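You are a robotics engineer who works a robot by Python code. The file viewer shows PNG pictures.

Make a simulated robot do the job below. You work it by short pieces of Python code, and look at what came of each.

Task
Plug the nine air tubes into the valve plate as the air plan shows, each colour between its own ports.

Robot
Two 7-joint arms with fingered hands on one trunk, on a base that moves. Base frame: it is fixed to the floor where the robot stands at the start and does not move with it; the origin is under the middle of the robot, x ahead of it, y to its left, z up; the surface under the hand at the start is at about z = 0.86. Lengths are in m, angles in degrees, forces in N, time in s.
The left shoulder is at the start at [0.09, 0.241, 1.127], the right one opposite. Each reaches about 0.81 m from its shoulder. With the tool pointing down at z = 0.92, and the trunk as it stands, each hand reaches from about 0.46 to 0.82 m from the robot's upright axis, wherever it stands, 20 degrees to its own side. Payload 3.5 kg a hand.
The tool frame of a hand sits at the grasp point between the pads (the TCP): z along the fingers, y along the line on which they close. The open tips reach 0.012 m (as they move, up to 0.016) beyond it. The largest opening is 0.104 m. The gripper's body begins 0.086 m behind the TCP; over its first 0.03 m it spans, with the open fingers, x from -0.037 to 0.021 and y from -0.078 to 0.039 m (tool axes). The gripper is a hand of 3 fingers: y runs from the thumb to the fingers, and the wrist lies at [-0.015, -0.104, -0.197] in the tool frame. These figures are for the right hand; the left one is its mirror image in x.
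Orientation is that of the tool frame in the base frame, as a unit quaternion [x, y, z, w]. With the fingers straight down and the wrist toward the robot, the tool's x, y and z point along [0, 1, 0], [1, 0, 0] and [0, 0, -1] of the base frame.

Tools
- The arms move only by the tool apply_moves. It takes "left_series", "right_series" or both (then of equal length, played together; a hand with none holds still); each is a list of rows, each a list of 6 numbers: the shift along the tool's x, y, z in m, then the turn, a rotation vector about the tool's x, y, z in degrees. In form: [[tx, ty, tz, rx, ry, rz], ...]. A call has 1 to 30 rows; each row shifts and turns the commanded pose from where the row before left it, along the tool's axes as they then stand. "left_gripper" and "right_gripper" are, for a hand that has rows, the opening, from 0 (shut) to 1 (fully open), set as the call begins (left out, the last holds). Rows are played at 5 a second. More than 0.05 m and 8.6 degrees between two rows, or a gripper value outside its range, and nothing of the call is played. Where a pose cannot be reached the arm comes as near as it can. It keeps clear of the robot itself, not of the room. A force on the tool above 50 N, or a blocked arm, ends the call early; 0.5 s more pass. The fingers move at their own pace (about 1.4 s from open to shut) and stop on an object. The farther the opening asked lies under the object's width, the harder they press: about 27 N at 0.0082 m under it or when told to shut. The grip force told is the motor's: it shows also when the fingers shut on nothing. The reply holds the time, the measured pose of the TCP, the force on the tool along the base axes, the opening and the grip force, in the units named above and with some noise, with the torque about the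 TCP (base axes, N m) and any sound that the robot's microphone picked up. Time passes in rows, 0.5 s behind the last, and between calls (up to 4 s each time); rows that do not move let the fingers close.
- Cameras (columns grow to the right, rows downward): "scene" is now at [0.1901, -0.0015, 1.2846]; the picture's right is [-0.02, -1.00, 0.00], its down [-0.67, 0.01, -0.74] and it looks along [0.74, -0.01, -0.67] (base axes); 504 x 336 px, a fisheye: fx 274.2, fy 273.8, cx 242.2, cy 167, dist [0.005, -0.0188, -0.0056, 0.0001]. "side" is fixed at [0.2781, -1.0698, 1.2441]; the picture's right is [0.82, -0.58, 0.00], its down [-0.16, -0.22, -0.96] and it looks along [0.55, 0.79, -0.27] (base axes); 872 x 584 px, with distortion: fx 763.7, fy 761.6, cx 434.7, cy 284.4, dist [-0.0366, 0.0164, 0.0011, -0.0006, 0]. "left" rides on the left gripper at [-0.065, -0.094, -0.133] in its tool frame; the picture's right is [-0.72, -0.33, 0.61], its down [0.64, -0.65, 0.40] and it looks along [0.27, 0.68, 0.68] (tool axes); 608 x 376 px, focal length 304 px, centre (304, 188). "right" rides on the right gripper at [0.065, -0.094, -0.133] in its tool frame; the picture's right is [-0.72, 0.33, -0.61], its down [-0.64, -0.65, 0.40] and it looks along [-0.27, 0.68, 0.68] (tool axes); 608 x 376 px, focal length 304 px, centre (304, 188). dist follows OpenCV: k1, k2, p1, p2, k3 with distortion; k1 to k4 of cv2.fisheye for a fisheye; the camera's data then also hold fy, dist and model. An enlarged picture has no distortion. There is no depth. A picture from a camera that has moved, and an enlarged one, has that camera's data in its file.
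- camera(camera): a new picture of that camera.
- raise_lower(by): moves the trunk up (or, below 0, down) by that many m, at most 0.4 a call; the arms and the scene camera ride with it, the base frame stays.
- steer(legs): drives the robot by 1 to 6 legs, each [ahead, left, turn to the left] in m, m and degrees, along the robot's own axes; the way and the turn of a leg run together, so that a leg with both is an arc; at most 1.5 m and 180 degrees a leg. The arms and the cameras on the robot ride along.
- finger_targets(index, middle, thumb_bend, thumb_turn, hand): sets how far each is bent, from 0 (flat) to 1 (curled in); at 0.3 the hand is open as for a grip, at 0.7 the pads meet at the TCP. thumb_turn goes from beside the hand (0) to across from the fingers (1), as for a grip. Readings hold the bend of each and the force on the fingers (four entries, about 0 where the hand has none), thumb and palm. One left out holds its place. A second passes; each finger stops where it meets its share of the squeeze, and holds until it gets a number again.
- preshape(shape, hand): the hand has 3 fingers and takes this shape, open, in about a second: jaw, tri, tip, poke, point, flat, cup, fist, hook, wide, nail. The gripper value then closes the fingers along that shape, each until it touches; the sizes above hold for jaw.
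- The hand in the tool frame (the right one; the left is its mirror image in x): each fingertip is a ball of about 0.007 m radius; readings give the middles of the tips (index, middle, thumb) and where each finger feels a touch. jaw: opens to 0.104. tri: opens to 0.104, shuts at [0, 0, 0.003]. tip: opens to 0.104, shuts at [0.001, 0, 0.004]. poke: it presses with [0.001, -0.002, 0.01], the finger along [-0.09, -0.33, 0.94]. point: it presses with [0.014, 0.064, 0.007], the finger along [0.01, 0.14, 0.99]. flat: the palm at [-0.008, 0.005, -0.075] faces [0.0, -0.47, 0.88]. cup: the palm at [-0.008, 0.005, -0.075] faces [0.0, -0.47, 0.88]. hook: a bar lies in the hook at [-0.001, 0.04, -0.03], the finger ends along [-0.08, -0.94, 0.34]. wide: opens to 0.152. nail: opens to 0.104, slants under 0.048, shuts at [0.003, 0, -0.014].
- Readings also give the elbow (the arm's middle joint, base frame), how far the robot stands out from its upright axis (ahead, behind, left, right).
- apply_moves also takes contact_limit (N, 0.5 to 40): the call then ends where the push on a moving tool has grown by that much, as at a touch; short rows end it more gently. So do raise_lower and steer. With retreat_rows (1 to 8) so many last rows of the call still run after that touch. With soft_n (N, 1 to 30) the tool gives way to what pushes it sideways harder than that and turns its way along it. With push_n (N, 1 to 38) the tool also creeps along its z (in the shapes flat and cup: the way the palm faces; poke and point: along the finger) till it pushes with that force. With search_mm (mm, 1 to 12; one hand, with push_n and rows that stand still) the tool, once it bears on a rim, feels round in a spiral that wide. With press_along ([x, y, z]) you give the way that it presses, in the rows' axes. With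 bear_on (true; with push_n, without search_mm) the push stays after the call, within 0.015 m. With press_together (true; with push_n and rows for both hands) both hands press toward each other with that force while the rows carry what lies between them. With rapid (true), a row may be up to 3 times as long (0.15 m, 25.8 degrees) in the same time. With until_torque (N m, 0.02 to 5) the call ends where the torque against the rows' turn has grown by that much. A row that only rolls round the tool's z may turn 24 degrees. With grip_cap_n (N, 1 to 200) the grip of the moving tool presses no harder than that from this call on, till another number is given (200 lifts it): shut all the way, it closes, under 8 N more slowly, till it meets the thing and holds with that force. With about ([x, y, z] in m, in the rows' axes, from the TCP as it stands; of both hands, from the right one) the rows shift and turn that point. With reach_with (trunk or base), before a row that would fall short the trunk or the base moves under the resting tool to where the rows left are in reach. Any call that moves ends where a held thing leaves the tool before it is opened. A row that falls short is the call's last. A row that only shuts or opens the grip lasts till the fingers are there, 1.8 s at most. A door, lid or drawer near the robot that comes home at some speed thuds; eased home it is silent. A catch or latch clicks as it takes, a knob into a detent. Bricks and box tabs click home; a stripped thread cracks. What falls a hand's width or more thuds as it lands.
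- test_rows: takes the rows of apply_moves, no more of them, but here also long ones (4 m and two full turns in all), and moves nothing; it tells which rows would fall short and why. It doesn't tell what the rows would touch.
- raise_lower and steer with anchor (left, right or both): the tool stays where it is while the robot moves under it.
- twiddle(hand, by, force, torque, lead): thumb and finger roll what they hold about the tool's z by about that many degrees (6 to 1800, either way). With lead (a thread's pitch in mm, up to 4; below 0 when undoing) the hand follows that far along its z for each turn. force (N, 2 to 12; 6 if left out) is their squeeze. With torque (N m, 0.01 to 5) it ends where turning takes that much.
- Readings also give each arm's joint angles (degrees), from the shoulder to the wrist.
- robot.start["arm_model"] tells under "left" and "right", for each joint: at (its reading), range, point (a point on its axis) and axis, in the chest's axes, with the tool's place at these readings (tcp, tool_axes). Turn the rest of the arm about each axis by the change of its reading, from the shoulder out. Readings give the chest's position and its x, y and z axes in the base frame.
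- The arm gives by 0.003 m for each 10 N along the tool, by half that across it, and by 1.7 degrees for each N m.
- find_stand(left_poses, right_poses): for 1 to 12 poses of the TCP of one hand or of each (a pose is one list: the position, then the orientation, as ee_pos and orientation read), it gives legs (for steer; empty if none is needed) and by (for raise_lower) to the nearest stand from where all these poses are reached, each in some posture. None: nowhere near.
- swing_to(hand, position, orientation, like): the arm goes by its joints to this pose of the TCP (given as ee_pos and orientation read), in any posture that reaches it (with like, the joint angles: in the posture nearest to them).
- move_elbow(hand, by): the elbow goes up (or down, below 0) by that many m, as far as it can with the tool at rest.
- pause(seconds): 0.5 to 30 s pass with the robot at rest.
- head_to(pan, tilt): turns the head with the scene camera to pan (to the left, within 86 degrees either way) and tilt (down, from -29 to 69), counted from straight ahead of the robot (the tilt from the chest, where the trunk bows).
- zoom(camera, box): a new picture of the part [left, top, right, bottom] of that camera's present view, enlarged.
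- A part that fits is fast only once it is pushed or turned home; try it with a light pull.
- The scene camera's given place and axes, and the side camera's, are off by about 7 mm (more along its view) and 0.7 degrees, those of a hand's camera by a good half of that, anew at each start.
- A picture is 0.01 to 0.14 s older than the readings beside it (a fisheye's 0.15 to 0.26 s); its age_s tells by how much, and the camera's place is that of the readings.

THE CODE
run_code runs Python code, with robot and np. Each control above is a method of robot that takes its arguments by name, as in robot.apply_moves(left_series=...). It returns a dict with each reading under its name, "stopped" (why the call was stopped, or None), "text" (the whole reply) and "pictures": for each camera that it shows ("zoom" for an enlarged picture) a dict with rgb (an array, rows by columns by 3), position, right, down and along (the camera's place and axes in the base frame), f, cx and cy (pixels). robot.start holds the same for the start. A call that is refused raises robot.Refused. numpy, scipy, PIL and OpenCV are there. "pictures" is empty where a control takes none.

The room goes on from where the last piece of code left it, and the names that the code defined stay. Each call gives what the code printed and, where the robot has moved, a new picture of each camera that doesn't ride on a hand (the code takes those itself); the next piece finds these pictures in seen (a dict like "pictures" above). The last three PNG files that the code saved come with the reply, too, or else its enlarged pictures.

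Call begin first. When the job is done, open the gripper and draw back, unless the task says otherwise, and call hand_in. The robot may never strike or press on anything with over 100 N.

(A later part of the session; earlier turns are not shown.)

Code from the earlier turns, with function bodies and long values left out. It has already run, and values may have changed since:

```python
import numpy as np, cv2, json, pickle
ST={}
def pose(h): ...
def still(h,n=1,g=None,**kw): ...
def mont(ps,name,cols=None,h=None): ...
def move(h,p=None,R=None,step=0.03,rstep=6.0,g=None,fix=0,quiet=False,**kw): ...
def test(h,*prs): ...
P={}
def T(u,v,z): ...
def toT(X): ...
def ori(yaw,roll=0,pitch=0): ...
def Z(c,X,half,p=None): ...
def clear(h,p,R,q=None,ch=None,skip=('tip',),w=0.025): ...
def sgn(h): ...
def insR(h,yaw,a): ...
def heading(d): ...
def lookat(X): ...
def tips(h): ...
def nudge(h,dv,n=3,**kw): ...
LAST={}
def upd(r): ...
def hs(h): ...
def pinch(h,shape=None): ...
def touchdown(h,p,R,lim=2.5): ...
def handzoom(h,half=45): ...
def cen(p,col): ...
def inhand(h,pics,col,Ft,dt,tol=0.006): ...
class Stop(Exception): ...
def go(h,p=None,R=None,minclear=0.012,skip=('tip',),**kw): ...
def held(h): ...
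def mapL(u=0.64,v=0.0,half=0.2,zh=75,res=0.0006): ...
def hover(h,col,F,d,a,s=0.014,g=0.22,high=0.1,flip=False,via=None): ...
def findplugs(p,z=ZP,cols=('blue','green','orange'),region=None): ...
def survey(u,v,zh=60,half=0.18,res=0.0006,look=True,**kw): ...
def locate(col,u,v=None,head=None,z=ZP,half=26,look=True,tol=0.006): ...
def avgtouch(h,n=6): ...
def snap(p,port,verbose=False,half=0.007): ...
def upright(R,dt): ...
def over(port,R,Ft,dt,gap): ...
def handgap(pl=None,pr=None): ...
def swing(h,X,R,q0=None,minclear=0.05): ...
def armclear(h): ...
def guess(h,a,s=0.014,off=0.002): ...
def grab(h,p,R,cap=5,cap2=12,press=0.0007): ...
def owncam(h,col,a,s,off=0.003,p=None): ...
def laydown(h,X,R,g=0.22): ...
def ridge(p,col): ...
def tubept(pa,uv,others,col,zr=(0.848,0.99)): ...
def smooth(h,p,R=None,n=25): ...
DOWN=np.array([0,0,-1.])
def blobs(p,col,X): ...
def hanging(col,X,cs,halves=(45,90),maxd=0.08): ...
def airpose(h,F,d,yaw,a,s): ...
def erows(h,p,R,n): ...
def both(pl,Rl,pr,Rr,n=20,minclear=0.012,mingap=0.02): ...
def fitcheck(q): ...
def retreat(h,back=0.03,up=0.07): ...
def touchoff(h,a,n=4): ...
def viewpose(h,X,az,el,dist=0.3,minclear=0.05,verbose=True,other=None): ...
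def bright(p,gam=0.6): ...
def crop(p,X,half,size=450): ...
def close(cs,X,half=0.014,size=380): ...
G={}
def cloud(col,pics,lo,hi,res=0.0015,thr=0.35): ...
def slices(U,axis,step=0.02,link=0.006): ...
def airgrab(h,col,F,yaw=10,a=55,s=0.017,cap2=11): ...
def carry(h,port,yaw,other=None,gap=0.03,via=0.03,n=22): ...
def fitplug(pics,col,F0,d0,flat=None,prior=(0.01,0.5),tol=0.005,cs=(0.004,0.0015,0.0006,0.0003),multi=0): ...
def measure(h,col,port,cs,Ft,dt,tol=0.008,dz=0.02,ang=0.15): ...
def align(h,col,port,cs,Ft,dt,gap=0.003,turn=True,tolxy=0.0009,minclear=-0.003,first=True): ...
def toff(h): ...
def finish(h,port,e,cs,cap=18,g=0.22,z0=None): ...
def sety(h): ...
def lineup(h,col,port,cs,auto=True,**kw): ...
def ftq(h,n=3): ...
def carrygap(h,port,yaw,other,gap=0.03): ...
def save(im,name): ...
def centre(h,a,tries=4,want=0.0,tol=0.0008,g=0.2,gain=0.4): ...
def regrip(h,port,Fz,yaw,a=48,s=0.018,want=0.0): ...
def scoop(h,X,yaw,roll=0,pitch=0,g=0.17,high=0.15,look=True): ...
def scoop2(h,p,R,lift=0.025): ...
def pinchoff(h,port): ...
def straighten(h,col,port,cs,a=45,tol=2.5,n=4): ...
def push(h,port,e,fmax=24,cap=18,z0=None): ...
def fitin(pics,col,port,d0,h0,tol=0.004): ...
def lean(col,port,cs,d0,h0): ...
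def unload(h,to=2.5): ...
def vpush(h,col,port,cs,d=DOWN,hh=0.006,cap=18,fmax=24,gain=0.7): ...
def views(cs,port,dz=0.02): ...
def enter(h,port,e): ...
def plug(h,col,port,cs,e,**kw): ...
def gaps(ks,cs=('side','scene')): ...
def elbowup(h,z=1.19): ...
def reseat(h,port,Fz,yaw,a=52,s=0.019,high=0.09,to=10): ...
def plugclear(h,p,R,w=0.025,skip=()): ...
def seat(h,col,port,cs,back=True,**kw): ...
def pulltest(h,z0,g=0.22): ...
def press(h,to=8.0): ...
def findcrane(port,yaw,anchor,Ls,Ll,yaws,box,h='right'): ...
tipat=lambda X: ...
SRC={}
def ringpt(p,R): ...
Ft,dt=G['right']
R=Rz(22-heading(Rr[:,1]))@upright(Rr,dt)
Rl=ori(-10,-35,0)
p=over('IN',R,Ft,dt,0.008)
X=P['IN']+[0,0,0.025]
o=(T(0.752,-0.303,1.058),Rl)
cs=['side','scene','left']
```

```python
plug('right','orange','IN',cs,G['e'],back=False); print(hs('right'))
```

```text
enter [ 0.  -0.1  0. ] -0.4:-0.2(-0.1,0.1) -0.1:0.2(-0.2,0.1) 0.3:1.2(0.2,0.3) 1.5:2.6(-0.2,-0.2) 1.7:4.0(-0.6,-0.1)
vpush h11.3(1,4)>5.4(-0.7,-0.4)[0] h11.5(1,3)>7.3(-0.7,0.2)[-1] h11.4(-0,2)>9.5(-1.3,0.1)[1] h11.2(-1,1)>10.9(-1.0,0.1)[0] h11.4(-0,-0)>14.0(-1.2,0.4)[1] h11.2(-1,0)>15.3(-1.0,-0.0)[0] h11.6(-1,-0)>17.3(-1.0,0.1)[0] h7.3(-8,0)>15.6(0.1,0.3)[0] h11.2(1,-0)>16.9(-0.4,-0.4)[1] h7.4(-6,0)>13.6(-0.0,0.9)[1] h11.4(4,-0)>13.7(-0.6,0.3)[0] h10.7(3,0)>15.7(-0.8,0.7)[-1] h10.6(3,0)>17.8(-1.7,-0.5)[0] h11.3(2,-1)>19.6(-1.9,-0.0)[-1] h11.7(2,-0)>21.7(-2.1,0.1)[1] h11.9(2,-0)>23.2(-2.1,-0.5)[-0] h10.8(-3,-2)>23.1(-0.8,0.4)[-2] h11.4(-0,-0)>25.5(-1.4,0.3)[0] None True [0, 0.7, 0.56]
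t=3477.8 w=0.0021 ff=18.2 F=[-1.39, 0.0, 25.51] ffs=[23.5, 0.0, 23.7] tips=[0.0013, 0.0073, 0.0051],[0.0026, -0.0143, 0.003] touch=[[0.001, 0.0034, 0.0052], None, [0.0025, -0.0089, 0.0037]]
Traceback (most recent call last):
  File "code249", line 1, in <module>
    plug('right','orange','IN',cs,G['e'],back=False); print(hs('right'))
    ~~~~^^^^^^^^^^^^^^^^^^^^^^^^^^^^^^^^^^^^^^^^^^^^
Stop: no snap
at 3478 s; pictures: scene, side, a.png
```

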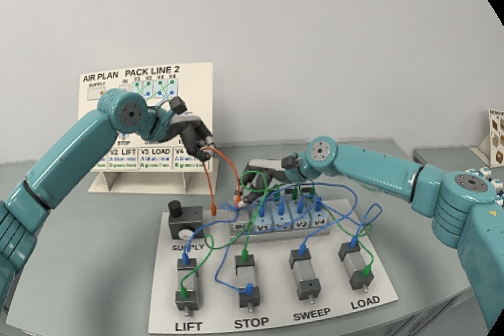

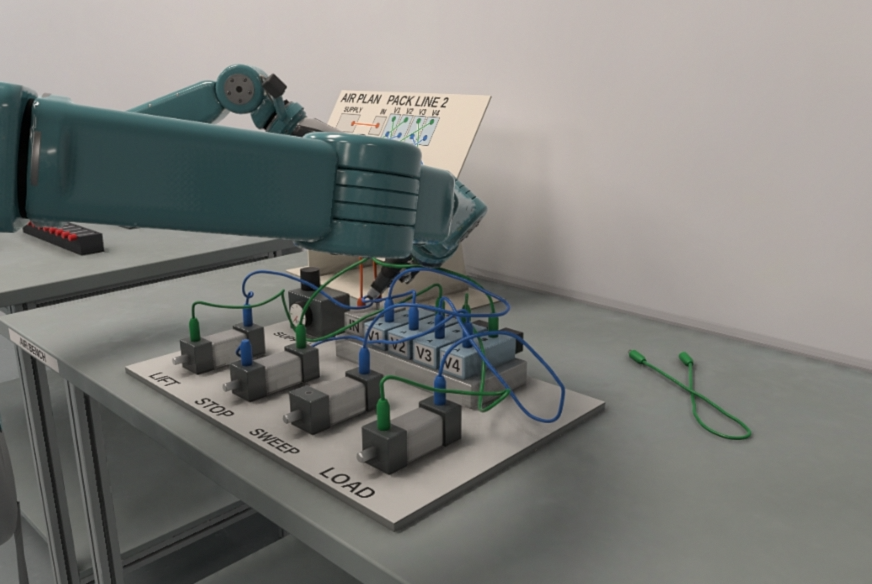

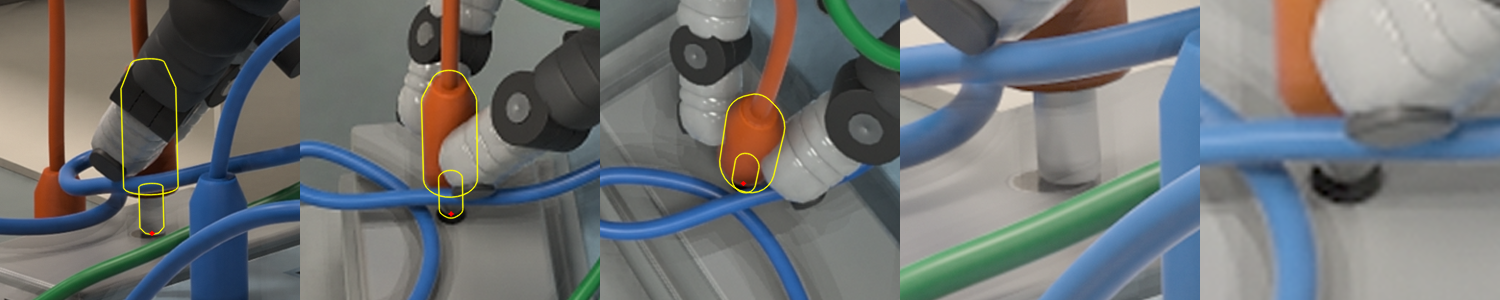

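```python
unload('right',1.5); still('right',3,grip_cap_n=10); nudge('right',[0,0,0.003],4); print(hs('right'))
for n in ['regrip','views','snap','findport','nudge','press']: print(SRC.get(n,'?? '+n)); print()
mont(close(['side','scene','left'],P['IN']+[0,0,0.004],0.012,400)+close(['side','scene','left'],P['IN']+[0,0,0.02],0.03,400),'a.png',cols=3)
```

```text
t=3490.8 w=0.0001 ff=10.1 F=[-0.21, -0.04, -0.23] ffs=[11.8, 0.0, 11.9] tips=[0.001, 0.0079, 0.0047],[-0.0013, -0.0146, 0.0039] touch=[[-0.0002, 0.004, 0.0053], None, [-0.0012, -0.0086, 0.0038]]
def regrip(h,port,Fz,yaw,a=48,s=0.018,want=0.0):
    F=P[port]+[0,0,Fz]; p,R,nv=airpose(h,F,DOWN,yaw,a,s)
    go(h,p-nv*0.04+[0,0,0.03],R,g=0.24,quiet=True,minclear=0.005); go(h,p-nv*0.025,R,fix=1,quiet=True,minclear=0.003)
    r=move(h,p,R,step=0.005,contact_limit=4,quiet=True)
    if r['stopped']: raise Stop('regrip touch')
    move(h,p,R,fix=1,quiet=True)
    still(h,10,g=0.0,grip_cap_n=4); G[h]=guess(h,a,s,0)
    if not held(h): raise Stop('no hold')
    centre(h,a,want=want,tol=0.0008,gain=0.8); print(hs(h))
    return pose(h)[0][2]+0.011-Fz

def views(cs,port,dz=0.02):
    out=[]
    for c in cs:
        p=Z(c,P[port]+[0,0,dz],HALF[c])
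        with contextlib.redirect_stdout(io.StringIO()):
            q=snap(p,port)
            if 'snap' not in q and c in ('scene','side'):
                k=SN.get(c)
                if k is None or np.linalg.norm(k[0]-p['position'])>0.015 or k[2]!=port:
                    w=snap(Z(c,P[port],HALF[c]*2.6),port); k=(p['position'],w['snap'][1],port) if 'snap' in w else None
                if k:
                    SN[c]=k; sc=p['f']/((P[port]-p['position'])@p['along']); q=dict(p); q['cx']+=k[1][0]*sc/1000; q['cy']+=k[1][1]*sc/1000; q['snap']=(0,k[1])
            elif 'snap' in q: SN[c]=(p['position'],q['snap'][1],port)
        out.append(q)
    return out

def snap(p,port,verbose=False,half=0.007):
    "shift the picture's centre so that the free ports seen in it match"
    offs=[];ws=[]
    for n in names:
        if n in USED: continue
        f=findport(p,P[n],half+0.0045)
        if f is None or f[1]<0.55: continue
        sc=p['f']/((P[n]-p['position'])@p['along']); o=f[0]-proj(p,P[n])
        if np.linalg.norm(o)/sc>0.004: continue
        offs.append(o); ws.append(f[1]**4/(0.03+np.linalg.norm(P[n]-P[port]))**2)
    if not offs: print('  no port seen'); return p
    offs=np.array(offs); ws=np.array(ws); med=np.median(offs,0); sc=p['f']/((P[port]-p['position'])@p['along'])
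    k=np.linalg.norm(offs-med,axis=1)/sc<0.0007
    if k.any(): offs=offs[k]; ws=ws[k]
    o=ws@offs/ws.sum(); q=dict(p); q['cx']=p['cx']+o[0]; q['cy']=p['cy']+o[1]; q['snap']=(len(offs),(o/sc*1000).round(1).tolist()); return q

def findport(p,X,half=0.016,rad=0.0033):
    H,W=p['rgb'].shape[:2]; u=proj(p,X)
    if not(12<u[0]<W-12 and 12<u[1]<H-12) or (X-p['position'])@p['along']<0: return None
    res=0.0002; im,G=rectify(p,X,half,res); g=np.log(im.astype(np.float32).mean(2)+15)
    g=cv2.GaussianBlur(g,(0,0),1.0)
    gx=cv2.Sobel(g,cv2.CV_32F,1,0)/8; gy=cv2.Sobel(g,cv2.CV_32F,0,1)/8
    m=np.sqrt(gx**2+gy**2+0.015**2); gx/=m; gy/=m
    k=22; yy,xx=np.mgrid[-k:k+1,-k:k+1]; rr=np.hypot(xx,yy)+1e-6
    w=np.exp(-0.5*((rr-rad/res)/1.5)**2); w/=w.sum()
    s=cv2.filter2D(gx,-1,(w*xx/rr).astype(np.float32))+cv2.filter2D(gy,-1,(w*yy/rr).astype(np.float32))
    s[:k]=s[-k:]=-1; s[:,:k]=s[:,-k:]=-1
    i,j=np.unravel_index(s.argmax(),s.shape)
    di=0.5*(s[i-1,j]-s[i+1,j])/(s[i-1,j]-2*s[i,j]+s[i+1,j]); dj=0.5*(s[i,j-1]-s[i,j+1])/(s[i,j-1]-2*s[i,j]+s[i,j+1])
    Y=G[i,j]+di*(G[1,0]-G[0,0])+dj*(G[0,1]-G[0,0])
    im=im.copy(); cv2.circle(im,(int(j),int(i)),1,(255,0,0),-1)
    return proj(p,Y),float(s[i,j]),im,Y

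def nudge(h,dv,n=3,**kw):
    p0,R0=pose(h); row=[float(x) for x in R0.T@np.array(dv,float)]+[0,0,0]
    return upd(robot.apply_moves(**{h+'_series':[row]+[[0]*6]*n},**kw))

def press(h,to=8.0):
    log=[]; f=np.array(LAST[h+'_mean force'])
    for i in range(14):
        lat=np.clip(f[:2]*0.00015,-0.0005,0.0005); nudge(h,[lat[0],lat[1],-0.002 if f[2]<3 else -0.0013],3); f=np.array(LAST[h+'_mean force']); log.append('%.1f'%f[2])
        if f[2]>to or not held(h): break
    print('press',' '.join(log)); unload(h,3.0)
at 3491 s; pictures: scene, side, a.png
```

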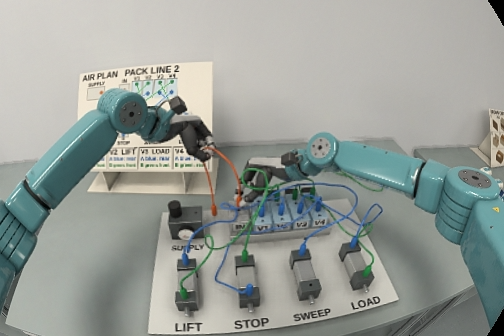

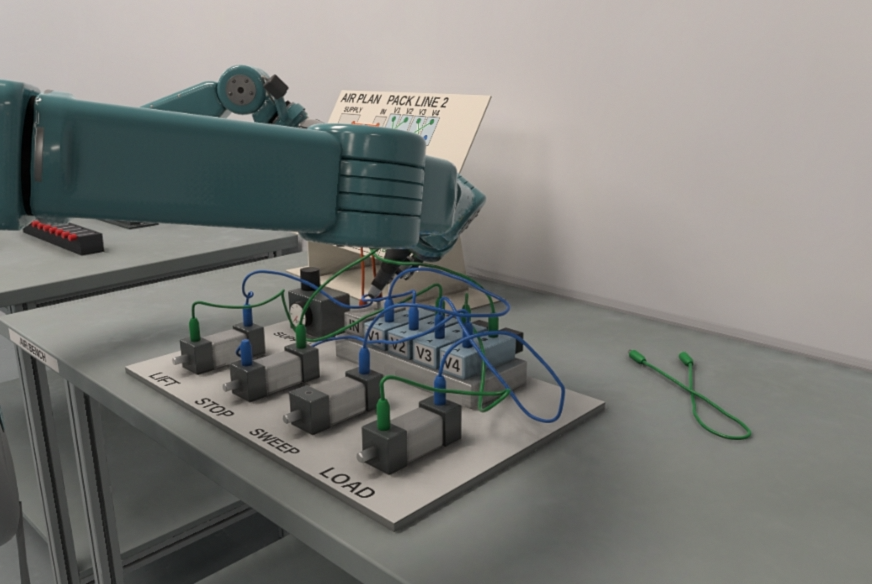

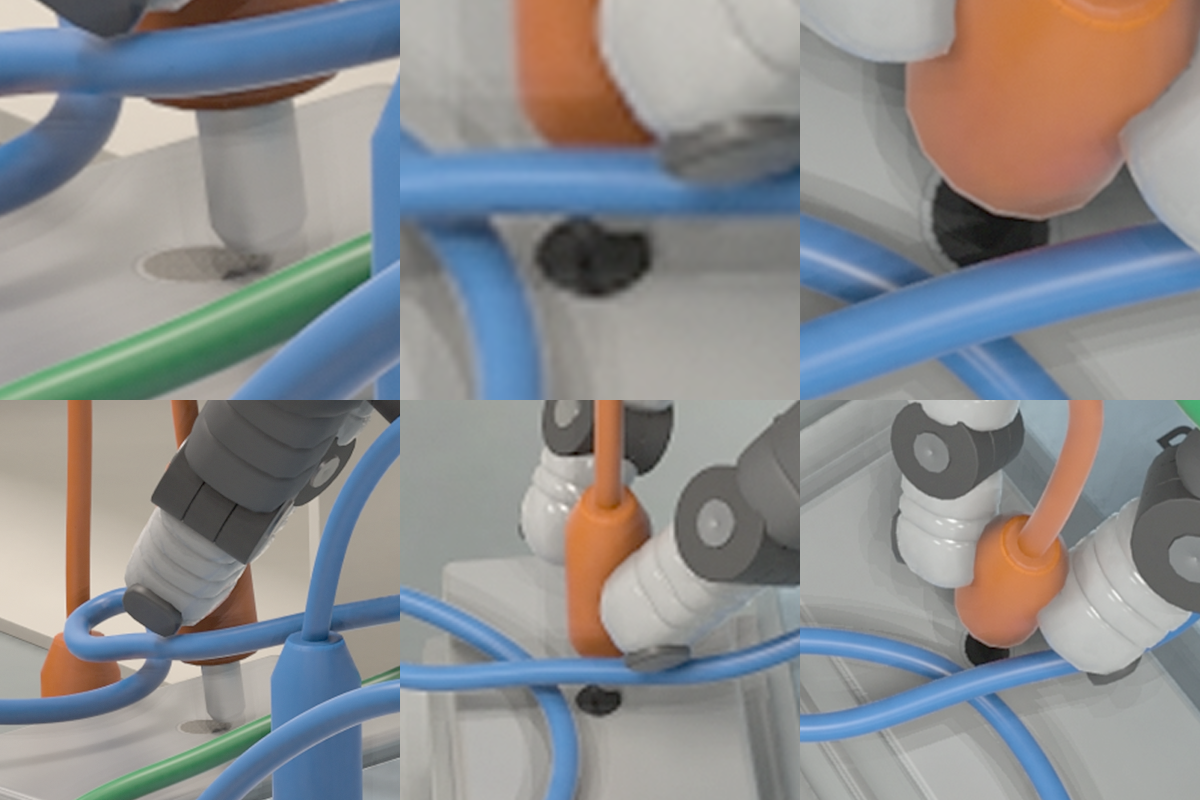

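```python
nudge('right',[0,0,0.003],4,grip_cap_n=8); sety('right')
Ft,dt=G['right']; Ft2=Ft-dt*0.004
F,d,Ft,dt,ims,q=measure('right','orange','IN',['side','scene','left'],Ft2,dt,dz=0.03)
print(toT(d)*57.3,toT(pose('right')[0]),tips('right'))
mont([cv2.resize(i,None,fx=1.5,fy=1.5) for i in ims],'a.png')
```

```text
a=48 ytilt=8 s=15.9 off=-0.5 offy=-2.9 | tilt=7.9 tip [ 2.8 -0.4  5.1] [(105, 0.32), (188, 0.66), (158, 0.65)] [(2, [0.1, 0.0]), (2, [-0.4, 0.4]), (1, [-0.2, 0.1])]
[  7.8008   0.8016 -56.7609] [ 0.7327 -0.3546  0.9557] [[ 0.7893 -0.2031  0.9533]
 [ 0.8082 -0.2503  0.994 ]
 [ 0.7728 -0.2185  0.9519]]
at 3492 s; pictures: scene, side, a.png
```

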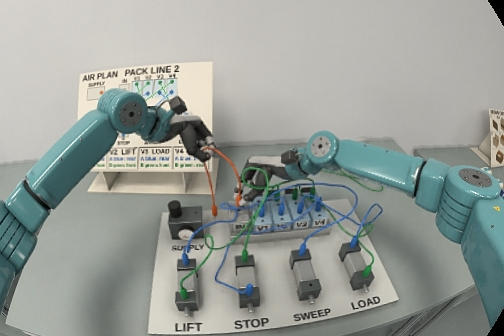

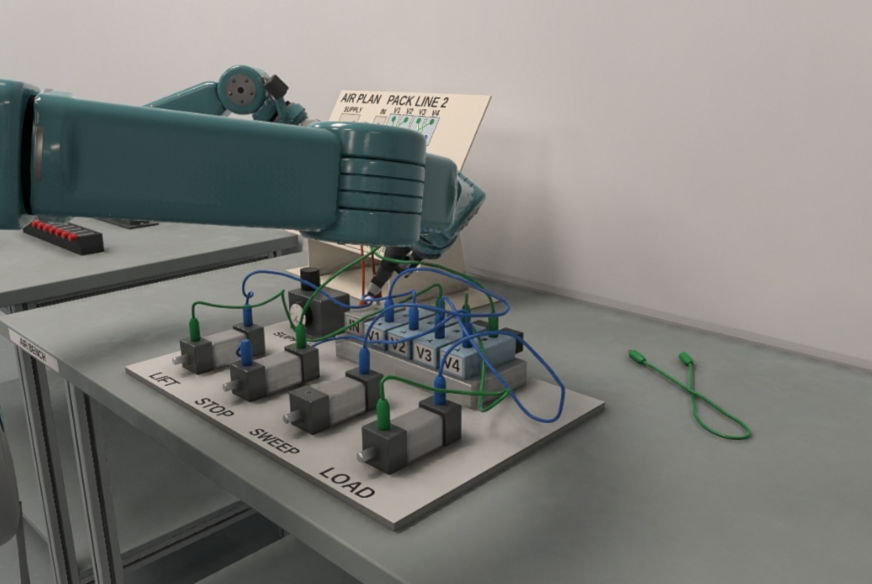

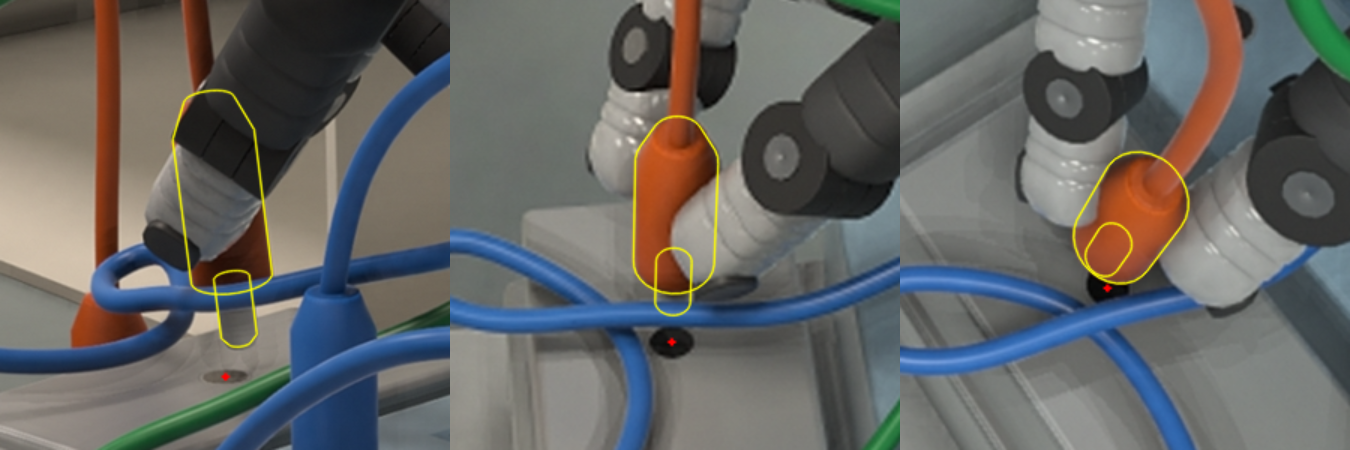

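```python
G['right']=(Ft,dt)
Ft,dt,e,ims=align('right','orange','IN',cs,Ft,dt); G['e']=e; print(toT(e)*1000)
nudge('right',[e[0]*0.8,e[1]*0.8,min(0,e[2]+0.0015)],6)
F,d,Ft,dt,ims,q=measure('right','orange','IN',cs,Ft,dt,tol=0.004,ang=0.02); G['right']=(Ft,dt); G['e']=P['IN']-(F+d*0.011)
mont(ims+close(cs,P['IN']+[0,0,0.003],0.011,300),'a.png',cols=3,h=400); print(hs('right'))
```

```text
a=48 ytilt=9 s=15.6 off=-0.6 offy=-3.4 | tilt=0.9 tip [-0.8  1.3  5.7] [(106, 0.31), (201, 0.65), (169, 0.71)] [(1, [0.2, 0.0]), (2, [-0.4, 0.5]), None]
a=48 ytilt=9 s=16.0 off=0.7 offy=-3.9 | tilt=1.0 tip [0.  0.5 4.5] [(146, 0.37), (208, 0.68), (169, 0.71)] [(2, [0.2, 0.0]), (2, [-0.4, 0.7]), None]
[-0.0119 -0.5174 -4.5446]
a=48 ytilt=9 s=15.7 off=-0.6 offy=-3.1 | tilt=1.3 tip [ 0.3 -0.5  1.3] [(0, 0), (191, 0.57), (164, 0.68)] [(2, [0.6, 1.1]), (2, [-0.4, 0.7]), None]
t=3496.6 w=0.0001 ff=8.1 F=[-0.33, -0.08, -0.08] ffs=[11.3, 0.0, 11.4] tips=[0.0028, 0.0076, 0.0055],[-0.0019, -0.0155, 0.0045] touch=[[0.0009, 0.0033, 0.0044], None, [-0.0001, -0.0094, 0.0043]]
at 3497 s; pictures: scene, side, a.png
```

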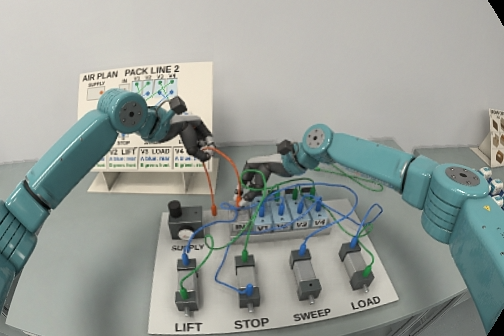

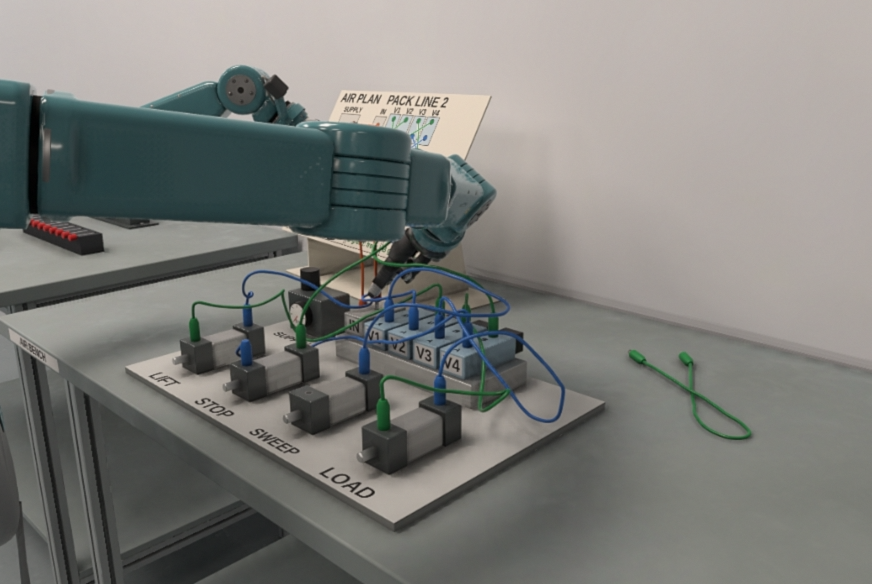

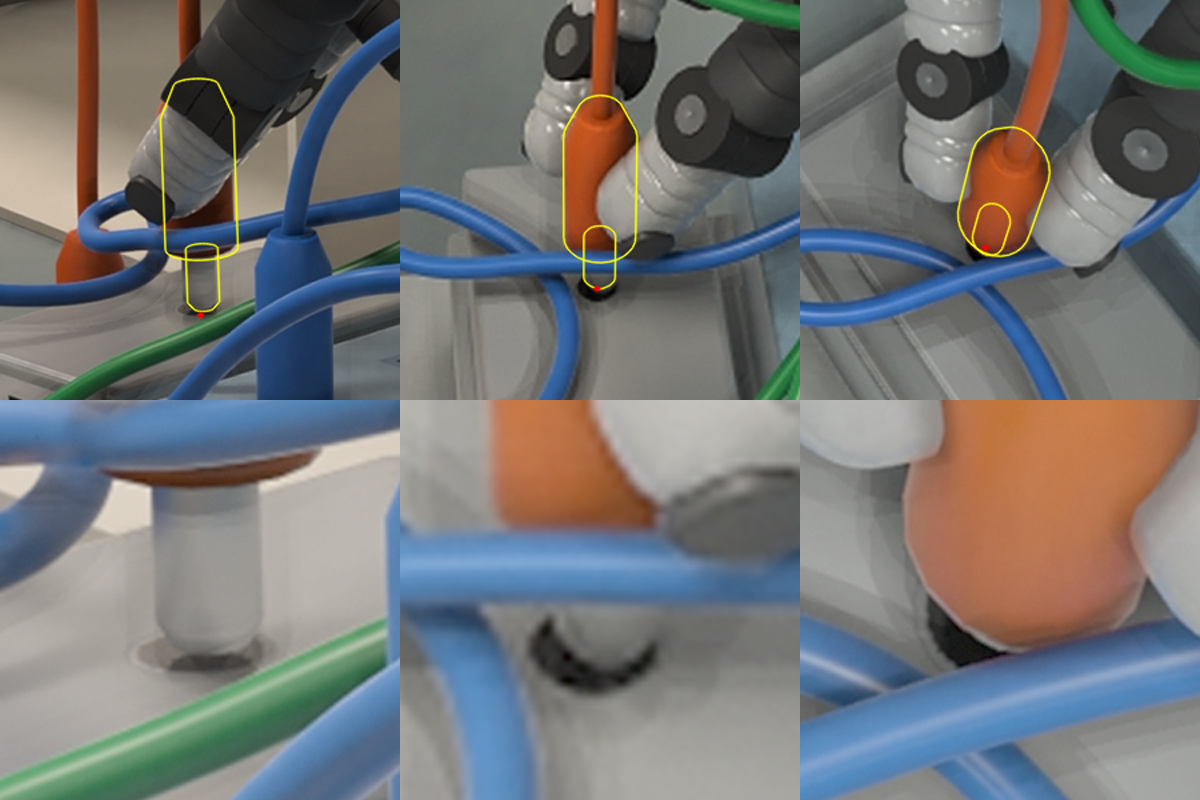

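```python
e=T(-0.0001,0.0007,-0.0013)-T(0,0,0)
try: dep=enter('right','IN',e)
except Stop as ex: print(ex)
mont(close(cs,P['IN']+[0,0,0.003],0.011,400),'a.png'); print(hs('right'))
```

```text
enter [ 0.1 -0.   0. ] -0.2:0.5(-0.4,-0.2) 0.8:0.3(-0.2,0.4) 0.6:1.0(0.5,0.7) 1.1:2.1(0.3,0.8) 1.4:2.5(0.4,0.3) 2.6:3.6(0.5,0.4)
t=3505.1 w=0.0001 ff=9.7 F=[0.52, 0.51, 3.63] ffs=[14.9, 0.0, 14.3] tips=[0.0003, 0.0056, 0.0043],[-0.0019, -0.0155, 0.0045] touch=[[-0.0005, 0.0019, 0.0053], None, [-0.0014, -0.0099, 0.004]]
at 3505 s; pictures: scene, side, a.png
```

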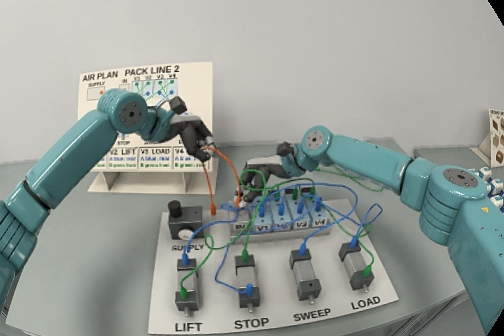

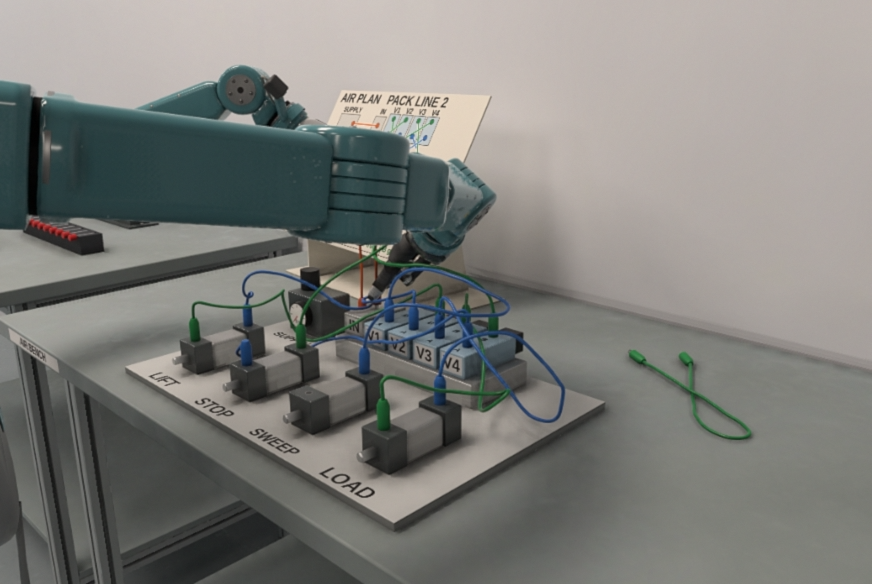

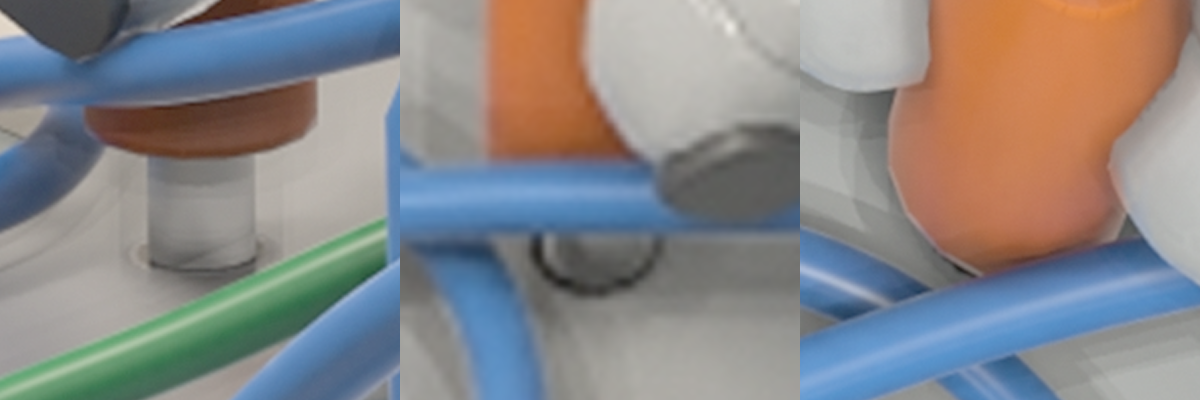

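```python
seat('right','orange','IN',cs,back=False,hh=0.0075); print(hs('right'))
```

```text
vpush h8.5(1,1)>4.3(0.6,0.6)[2] h7.3(0,2)>5.7(0.3,0.2)[1] h7.2(-1,0)>6.8(0.3,0.0)[0] h5.4(-0,-1)>8.4(0.5,0.4)[2] h5.1(0,-1)>9.6(0.7,0.2)[1] h4.9(1,-1)>11.2(0.6,0.4)[2] h4.3(-1,-1)>9.3(0.9,0.9)[1] SNAP
pull 11.7:5.4 11.7:1.4 11.5:-0.1 10.8:0.1 8.1:-2.5 HOLDS
press -0.5 -0.2 4.8 6.3 6.8 9.3 9.2 11.4 11.8
t=3541.9 w=0.0231 ff=0.0 F=[0.14, 0.08, 0.71] ffs=[0.1, 0.0, 0.1] tips=[0.0002, 0.0186, 0.0043],[0.0004, -0.0196, 0.0027] touch=None
at 3543 s; pictures: scene, side, a.png
```

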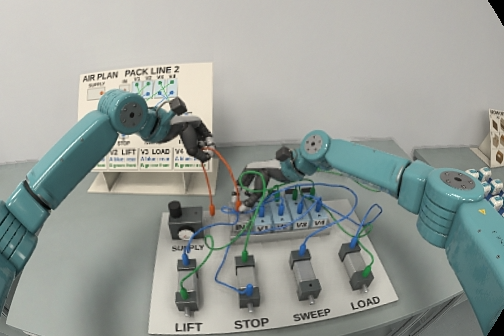

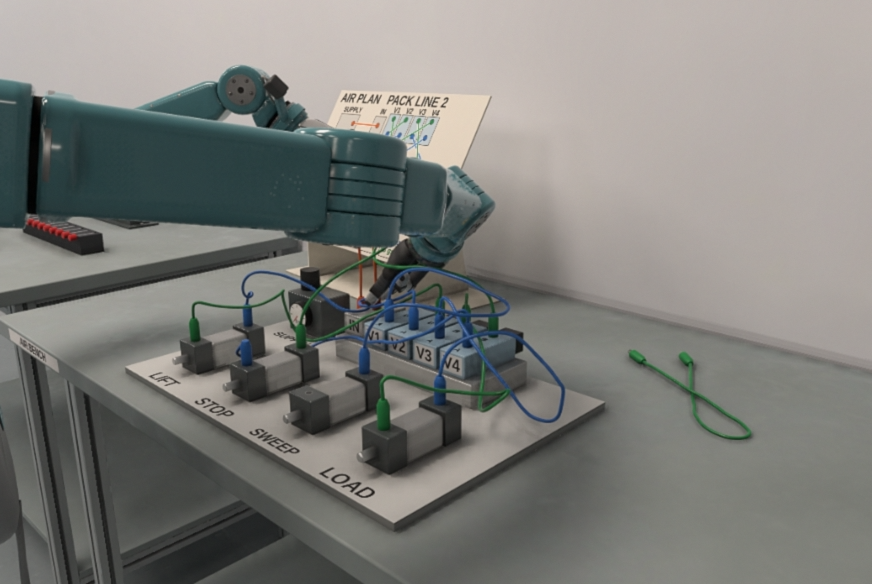

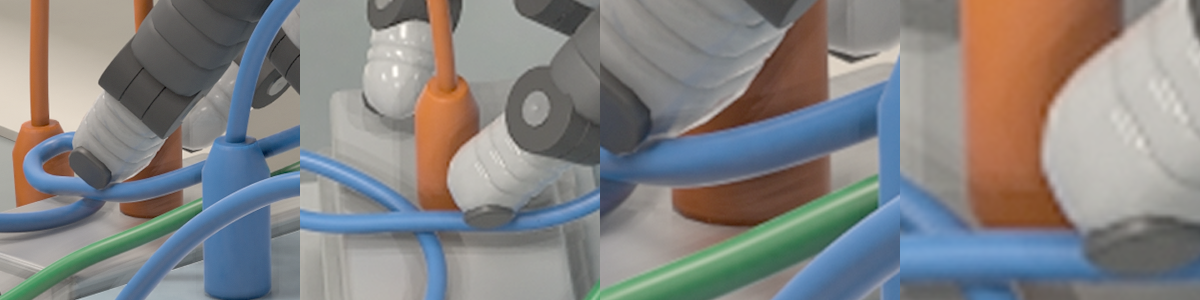

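```python
p0,R0=pose('right')
for w in (T(0.012,-0.018,0.016),T(0.035,-0.035,0.06),T(0.04,-0.08,0.16)):
    r=move('right',p0+w-T(0,0,0),R0,step=0.008,contact_limit=4,quiet=True)
    if r['stopped']: print(r['stopped']); break
pl,Rl=pose('left'); X=ringpt(pl,Rl); lookat(X-[0,0,0.06])
mont([Z('scene',X,20),handzoom('left',70),Z('right',X,60),Z('scene',X-[0,0,0.08],55)],'a.png',h=400); print(hs('left'))
```

```text
t=3553.7 w=0.0 ff=10.1 F=[-0.4, 0.1, -0.5] ffs=[0.1, 0.0, 0.1] tips=[-0.004, 0.0046, -0.013],[-0.0023, -0.0048, -0.0143] touch=None
at 3554 s; pictures: scene, side, a.png
```

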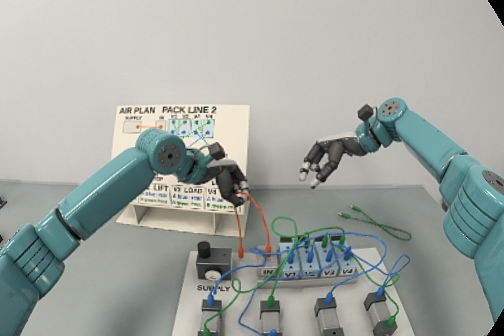

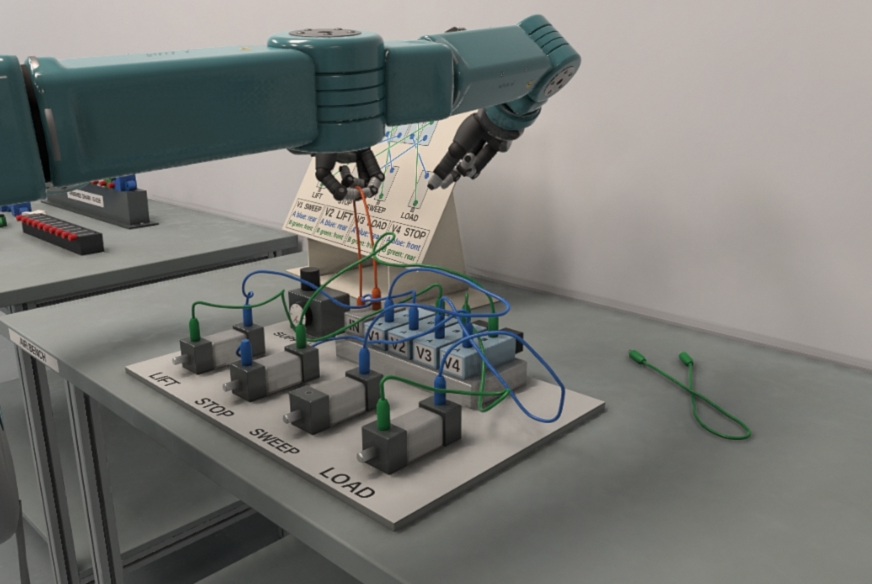

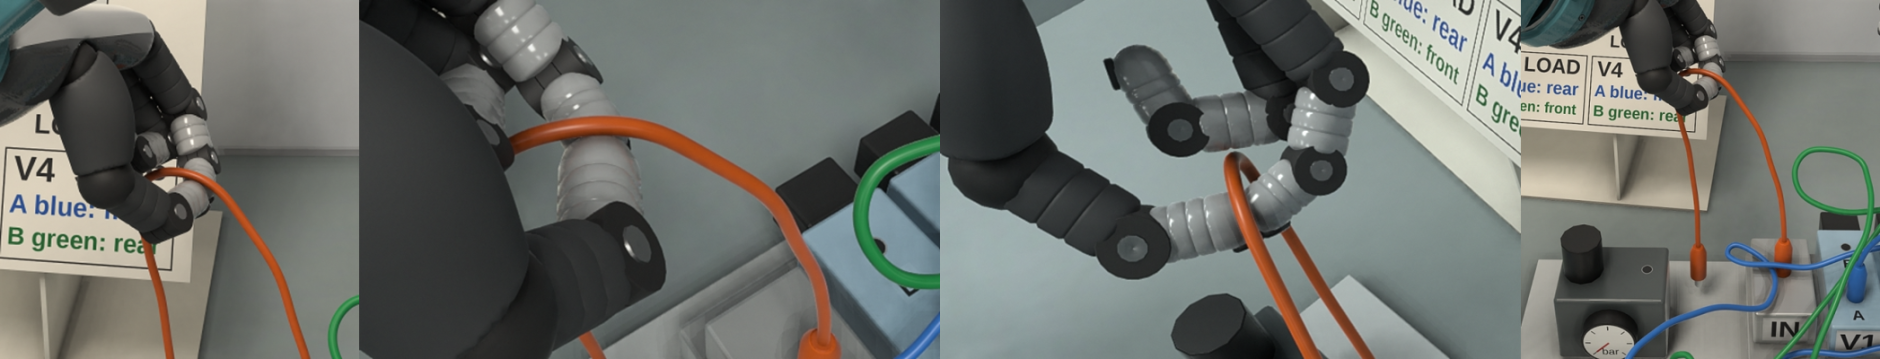

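```python
for yaw in (10,20,30):
    for nm,Fs in (('air',T(0.79,-0.28,0.975)),('SUP',P['SUP'])):
        p2,R2,nv=airpose('right',Fs,DOWN,yaw,45,0.017)
        print(yaw,nm,test('right',(p2+[0,0,0.05],R2),(p2,R2)).split('\n')[0][:50],clear('right',p2,R2,skip=('tip',)),plugclear('right',p2,R2))
for L in (0.13,0.12,0.11):
    Rl2=ori(5,-35,0); pl2=T(0.76,-0.28,1.17); Fs=ringpt(pl2,Rl2)+[0,0,-L-0.03]+T(0,0.012,0)-T(0,0,0)
    print(L,[handgap((pl2,Rl2),airpose('right',Fs,DOWN,20,a,0.017)[:2]) for a in (40,45,50)])
IR=P['IN']+[0,0,0.03]
Rl=ori(5,-35,0)
smooth('left',T(0.785,-0.305,1.06),Rl,n=12)
tgt=T(0.795,-0.275,1.085); print(np.linalg.norm(ringpt(*pose('left'))-IR),np.linalg.norm(ringpt(tgt,Rl)-IR),clear('left',tgt,Rl))
r=move('left',tgt,Rl,step=0.003,contact_limit=5,quiet=True); still('left',3); print(r['stopped'],hs('left'),np.linalg.norm(ringpt(*pose('left'))-IR))
X=T(0.78,-0.29,0.99); mont([Z('scene',X,45),Z('right',X,120)],'a.png',h=450)
```

```text
10 air every row is in reach (0.0275, 'mid', 'board0') (0.0719, 'thumb', 'IN')
10 SUP every row is in reach (0.021, 'thumb', 'reg') (0.0323, 'palm', 'IN')
20 air every row is in reach (0.0239, 'mid', 'board0') (0.0713, 'thumb', 'IN')
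20 SUP every row is in reach (0.0213, 'thumb', 'reg') (0.0332, 'palm', 'IN')
30 air right hand would fall short: row 1, 2, 3 (row 1: t (0.0215, 'mid', 'board0') (0.0713, 'thumb', 'IN')
30 SUP every row is in reach (0.0221, 'thumb', 'reg') (0.0358, 'thumb', 'IN')
0.13 [0.047, 0.04, 0.031]
0.12 [0.039, 0.032, 0.024]
0.11 [0.032, 0.025, 0.017]
0.1532444097702087 0.19039330418458744 (0.0817, 'mid', 'board2')
None t=3560.2 w=0.0 ff=9.6 F=[-1.66, -3.23, 0.03] ffs=[0.1, 0.1, 0.0] tips=[-0.004, 0.0046, -0.013],[-0.0015, -0.0065, -0.0135] touch=None 0.18989437274969911
at 3561 s; pictures: scene, side, a.png
```

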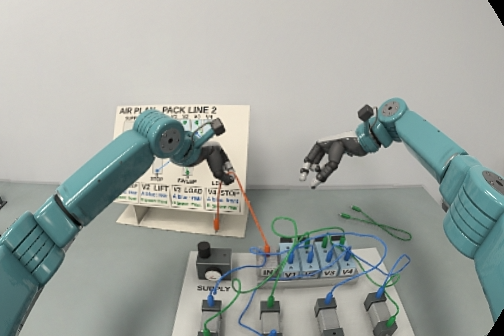

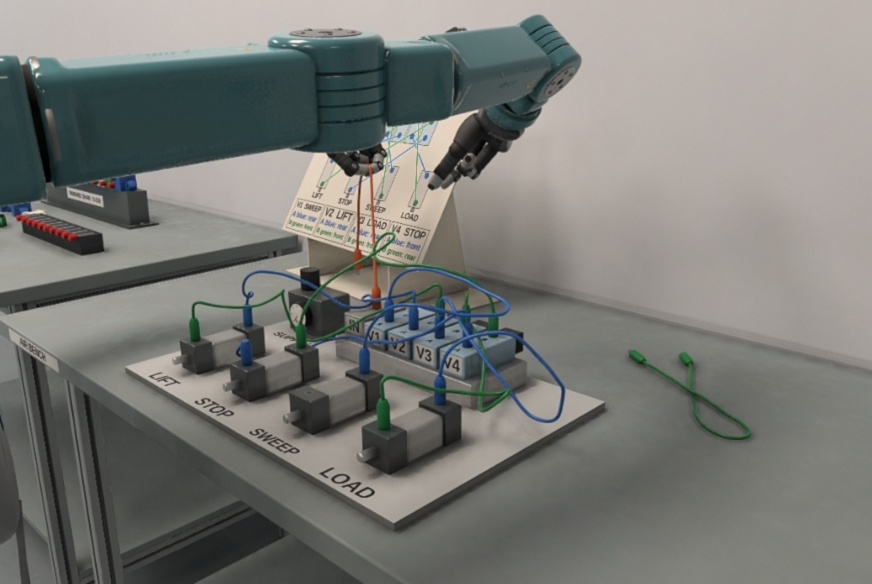

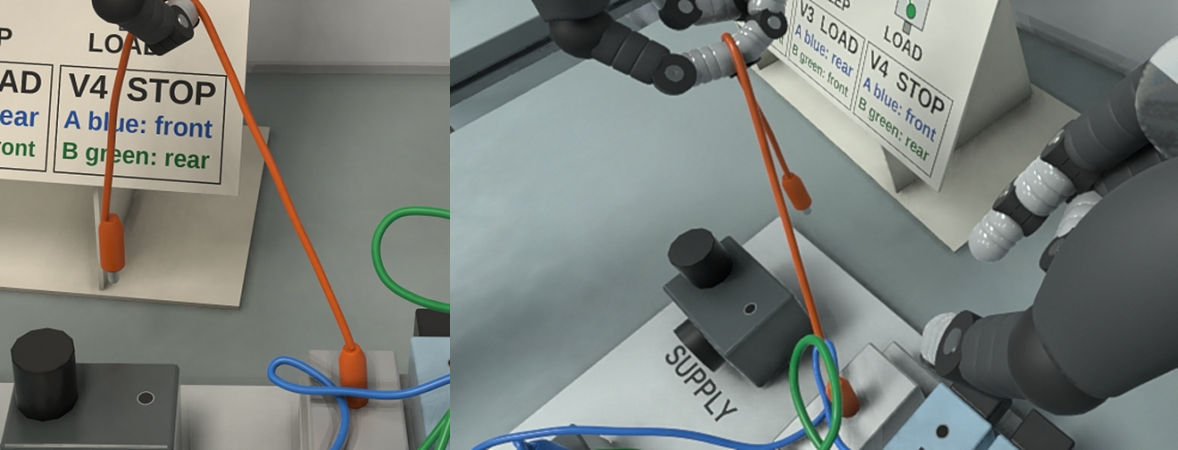

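```python
smooth('left',T(0.782,-0.29,1.092),Rl,n=14); print(np.linalg.norm(ringpt(*pose('left'))-IR))
go('right',T(0.775,-0.37,1.04),insR('right',20,44),g=0.3,quiet=True)
upd(robot.pause(seconds=12)); print(LAST['left_mean force'])
X=T(0.785,-0.262,0.985); lookat(X)
F,d,ims,q=hanging('orange',X,['scene','right'],maxd=0.04)
mont(ims+[Z('scene',X,45),Z('right',X,120)],'a.png',h=380)
```

```text
0.18692143640088513
[-0.91, -1.71, -0.05]
hanging [ 0.7812 -0.2472  0.9581] [-0.02 -0.   -1.  ] [(159, 0.97), (0, 0)]
at 3581 s; pictures: scene, side, a.png
```

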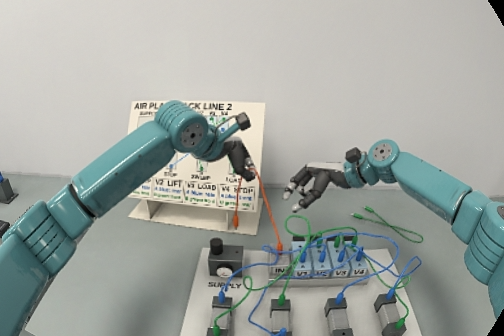

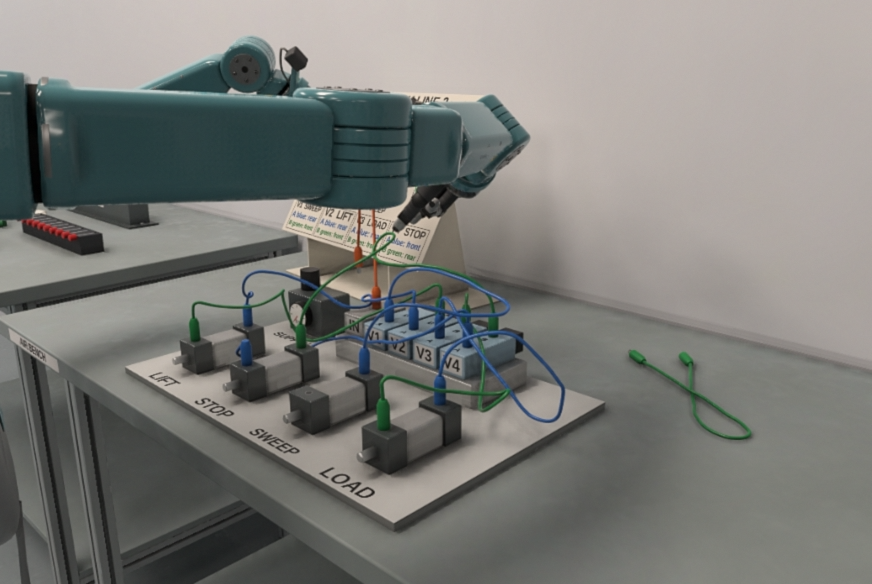

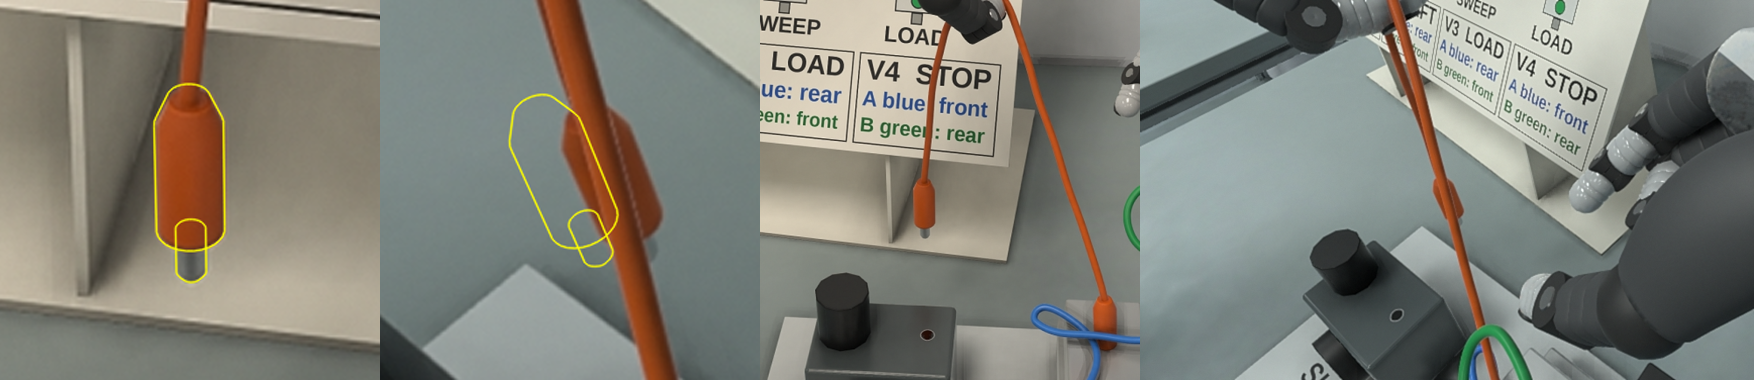

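```python
go('right',T(0.79,-0.41,1.05),insR('right',20,44),g=0.3,quiet=True)
tgt=T(0.776,-0.338,1.100); print(np.linalg.norm(ringpt(tgt,Rl)-IR),handgap((tgt,Rl),pose('right')))
smooth('left',tgt,Rl,n=20); print(np.linalg.norm(ringpt(*pose('left'))-IR))
upd(robot.pause(seconds=14)); print(LAST['left_mean force'])
X=T(0.785,-0.295,0.98); lookat(X)
F,d,ims,q=hanging('orange',X,['scene','right'],maxd=0.03)
mont(ims+[Z('scene',X,45),Z('right',X,120)],'a.png',h=380)
```

```text
0.17822031102346325 0.067
0.17976731166110851
[-0.38, -0.18, 0.03]
hanging [ 0.7801 -0.2946  0.9608] [-0.02 -0.   -1.  ] [(161, 0.96), (144, 0.7)]
at 3605 s; pictures: scene, side, a.png
```

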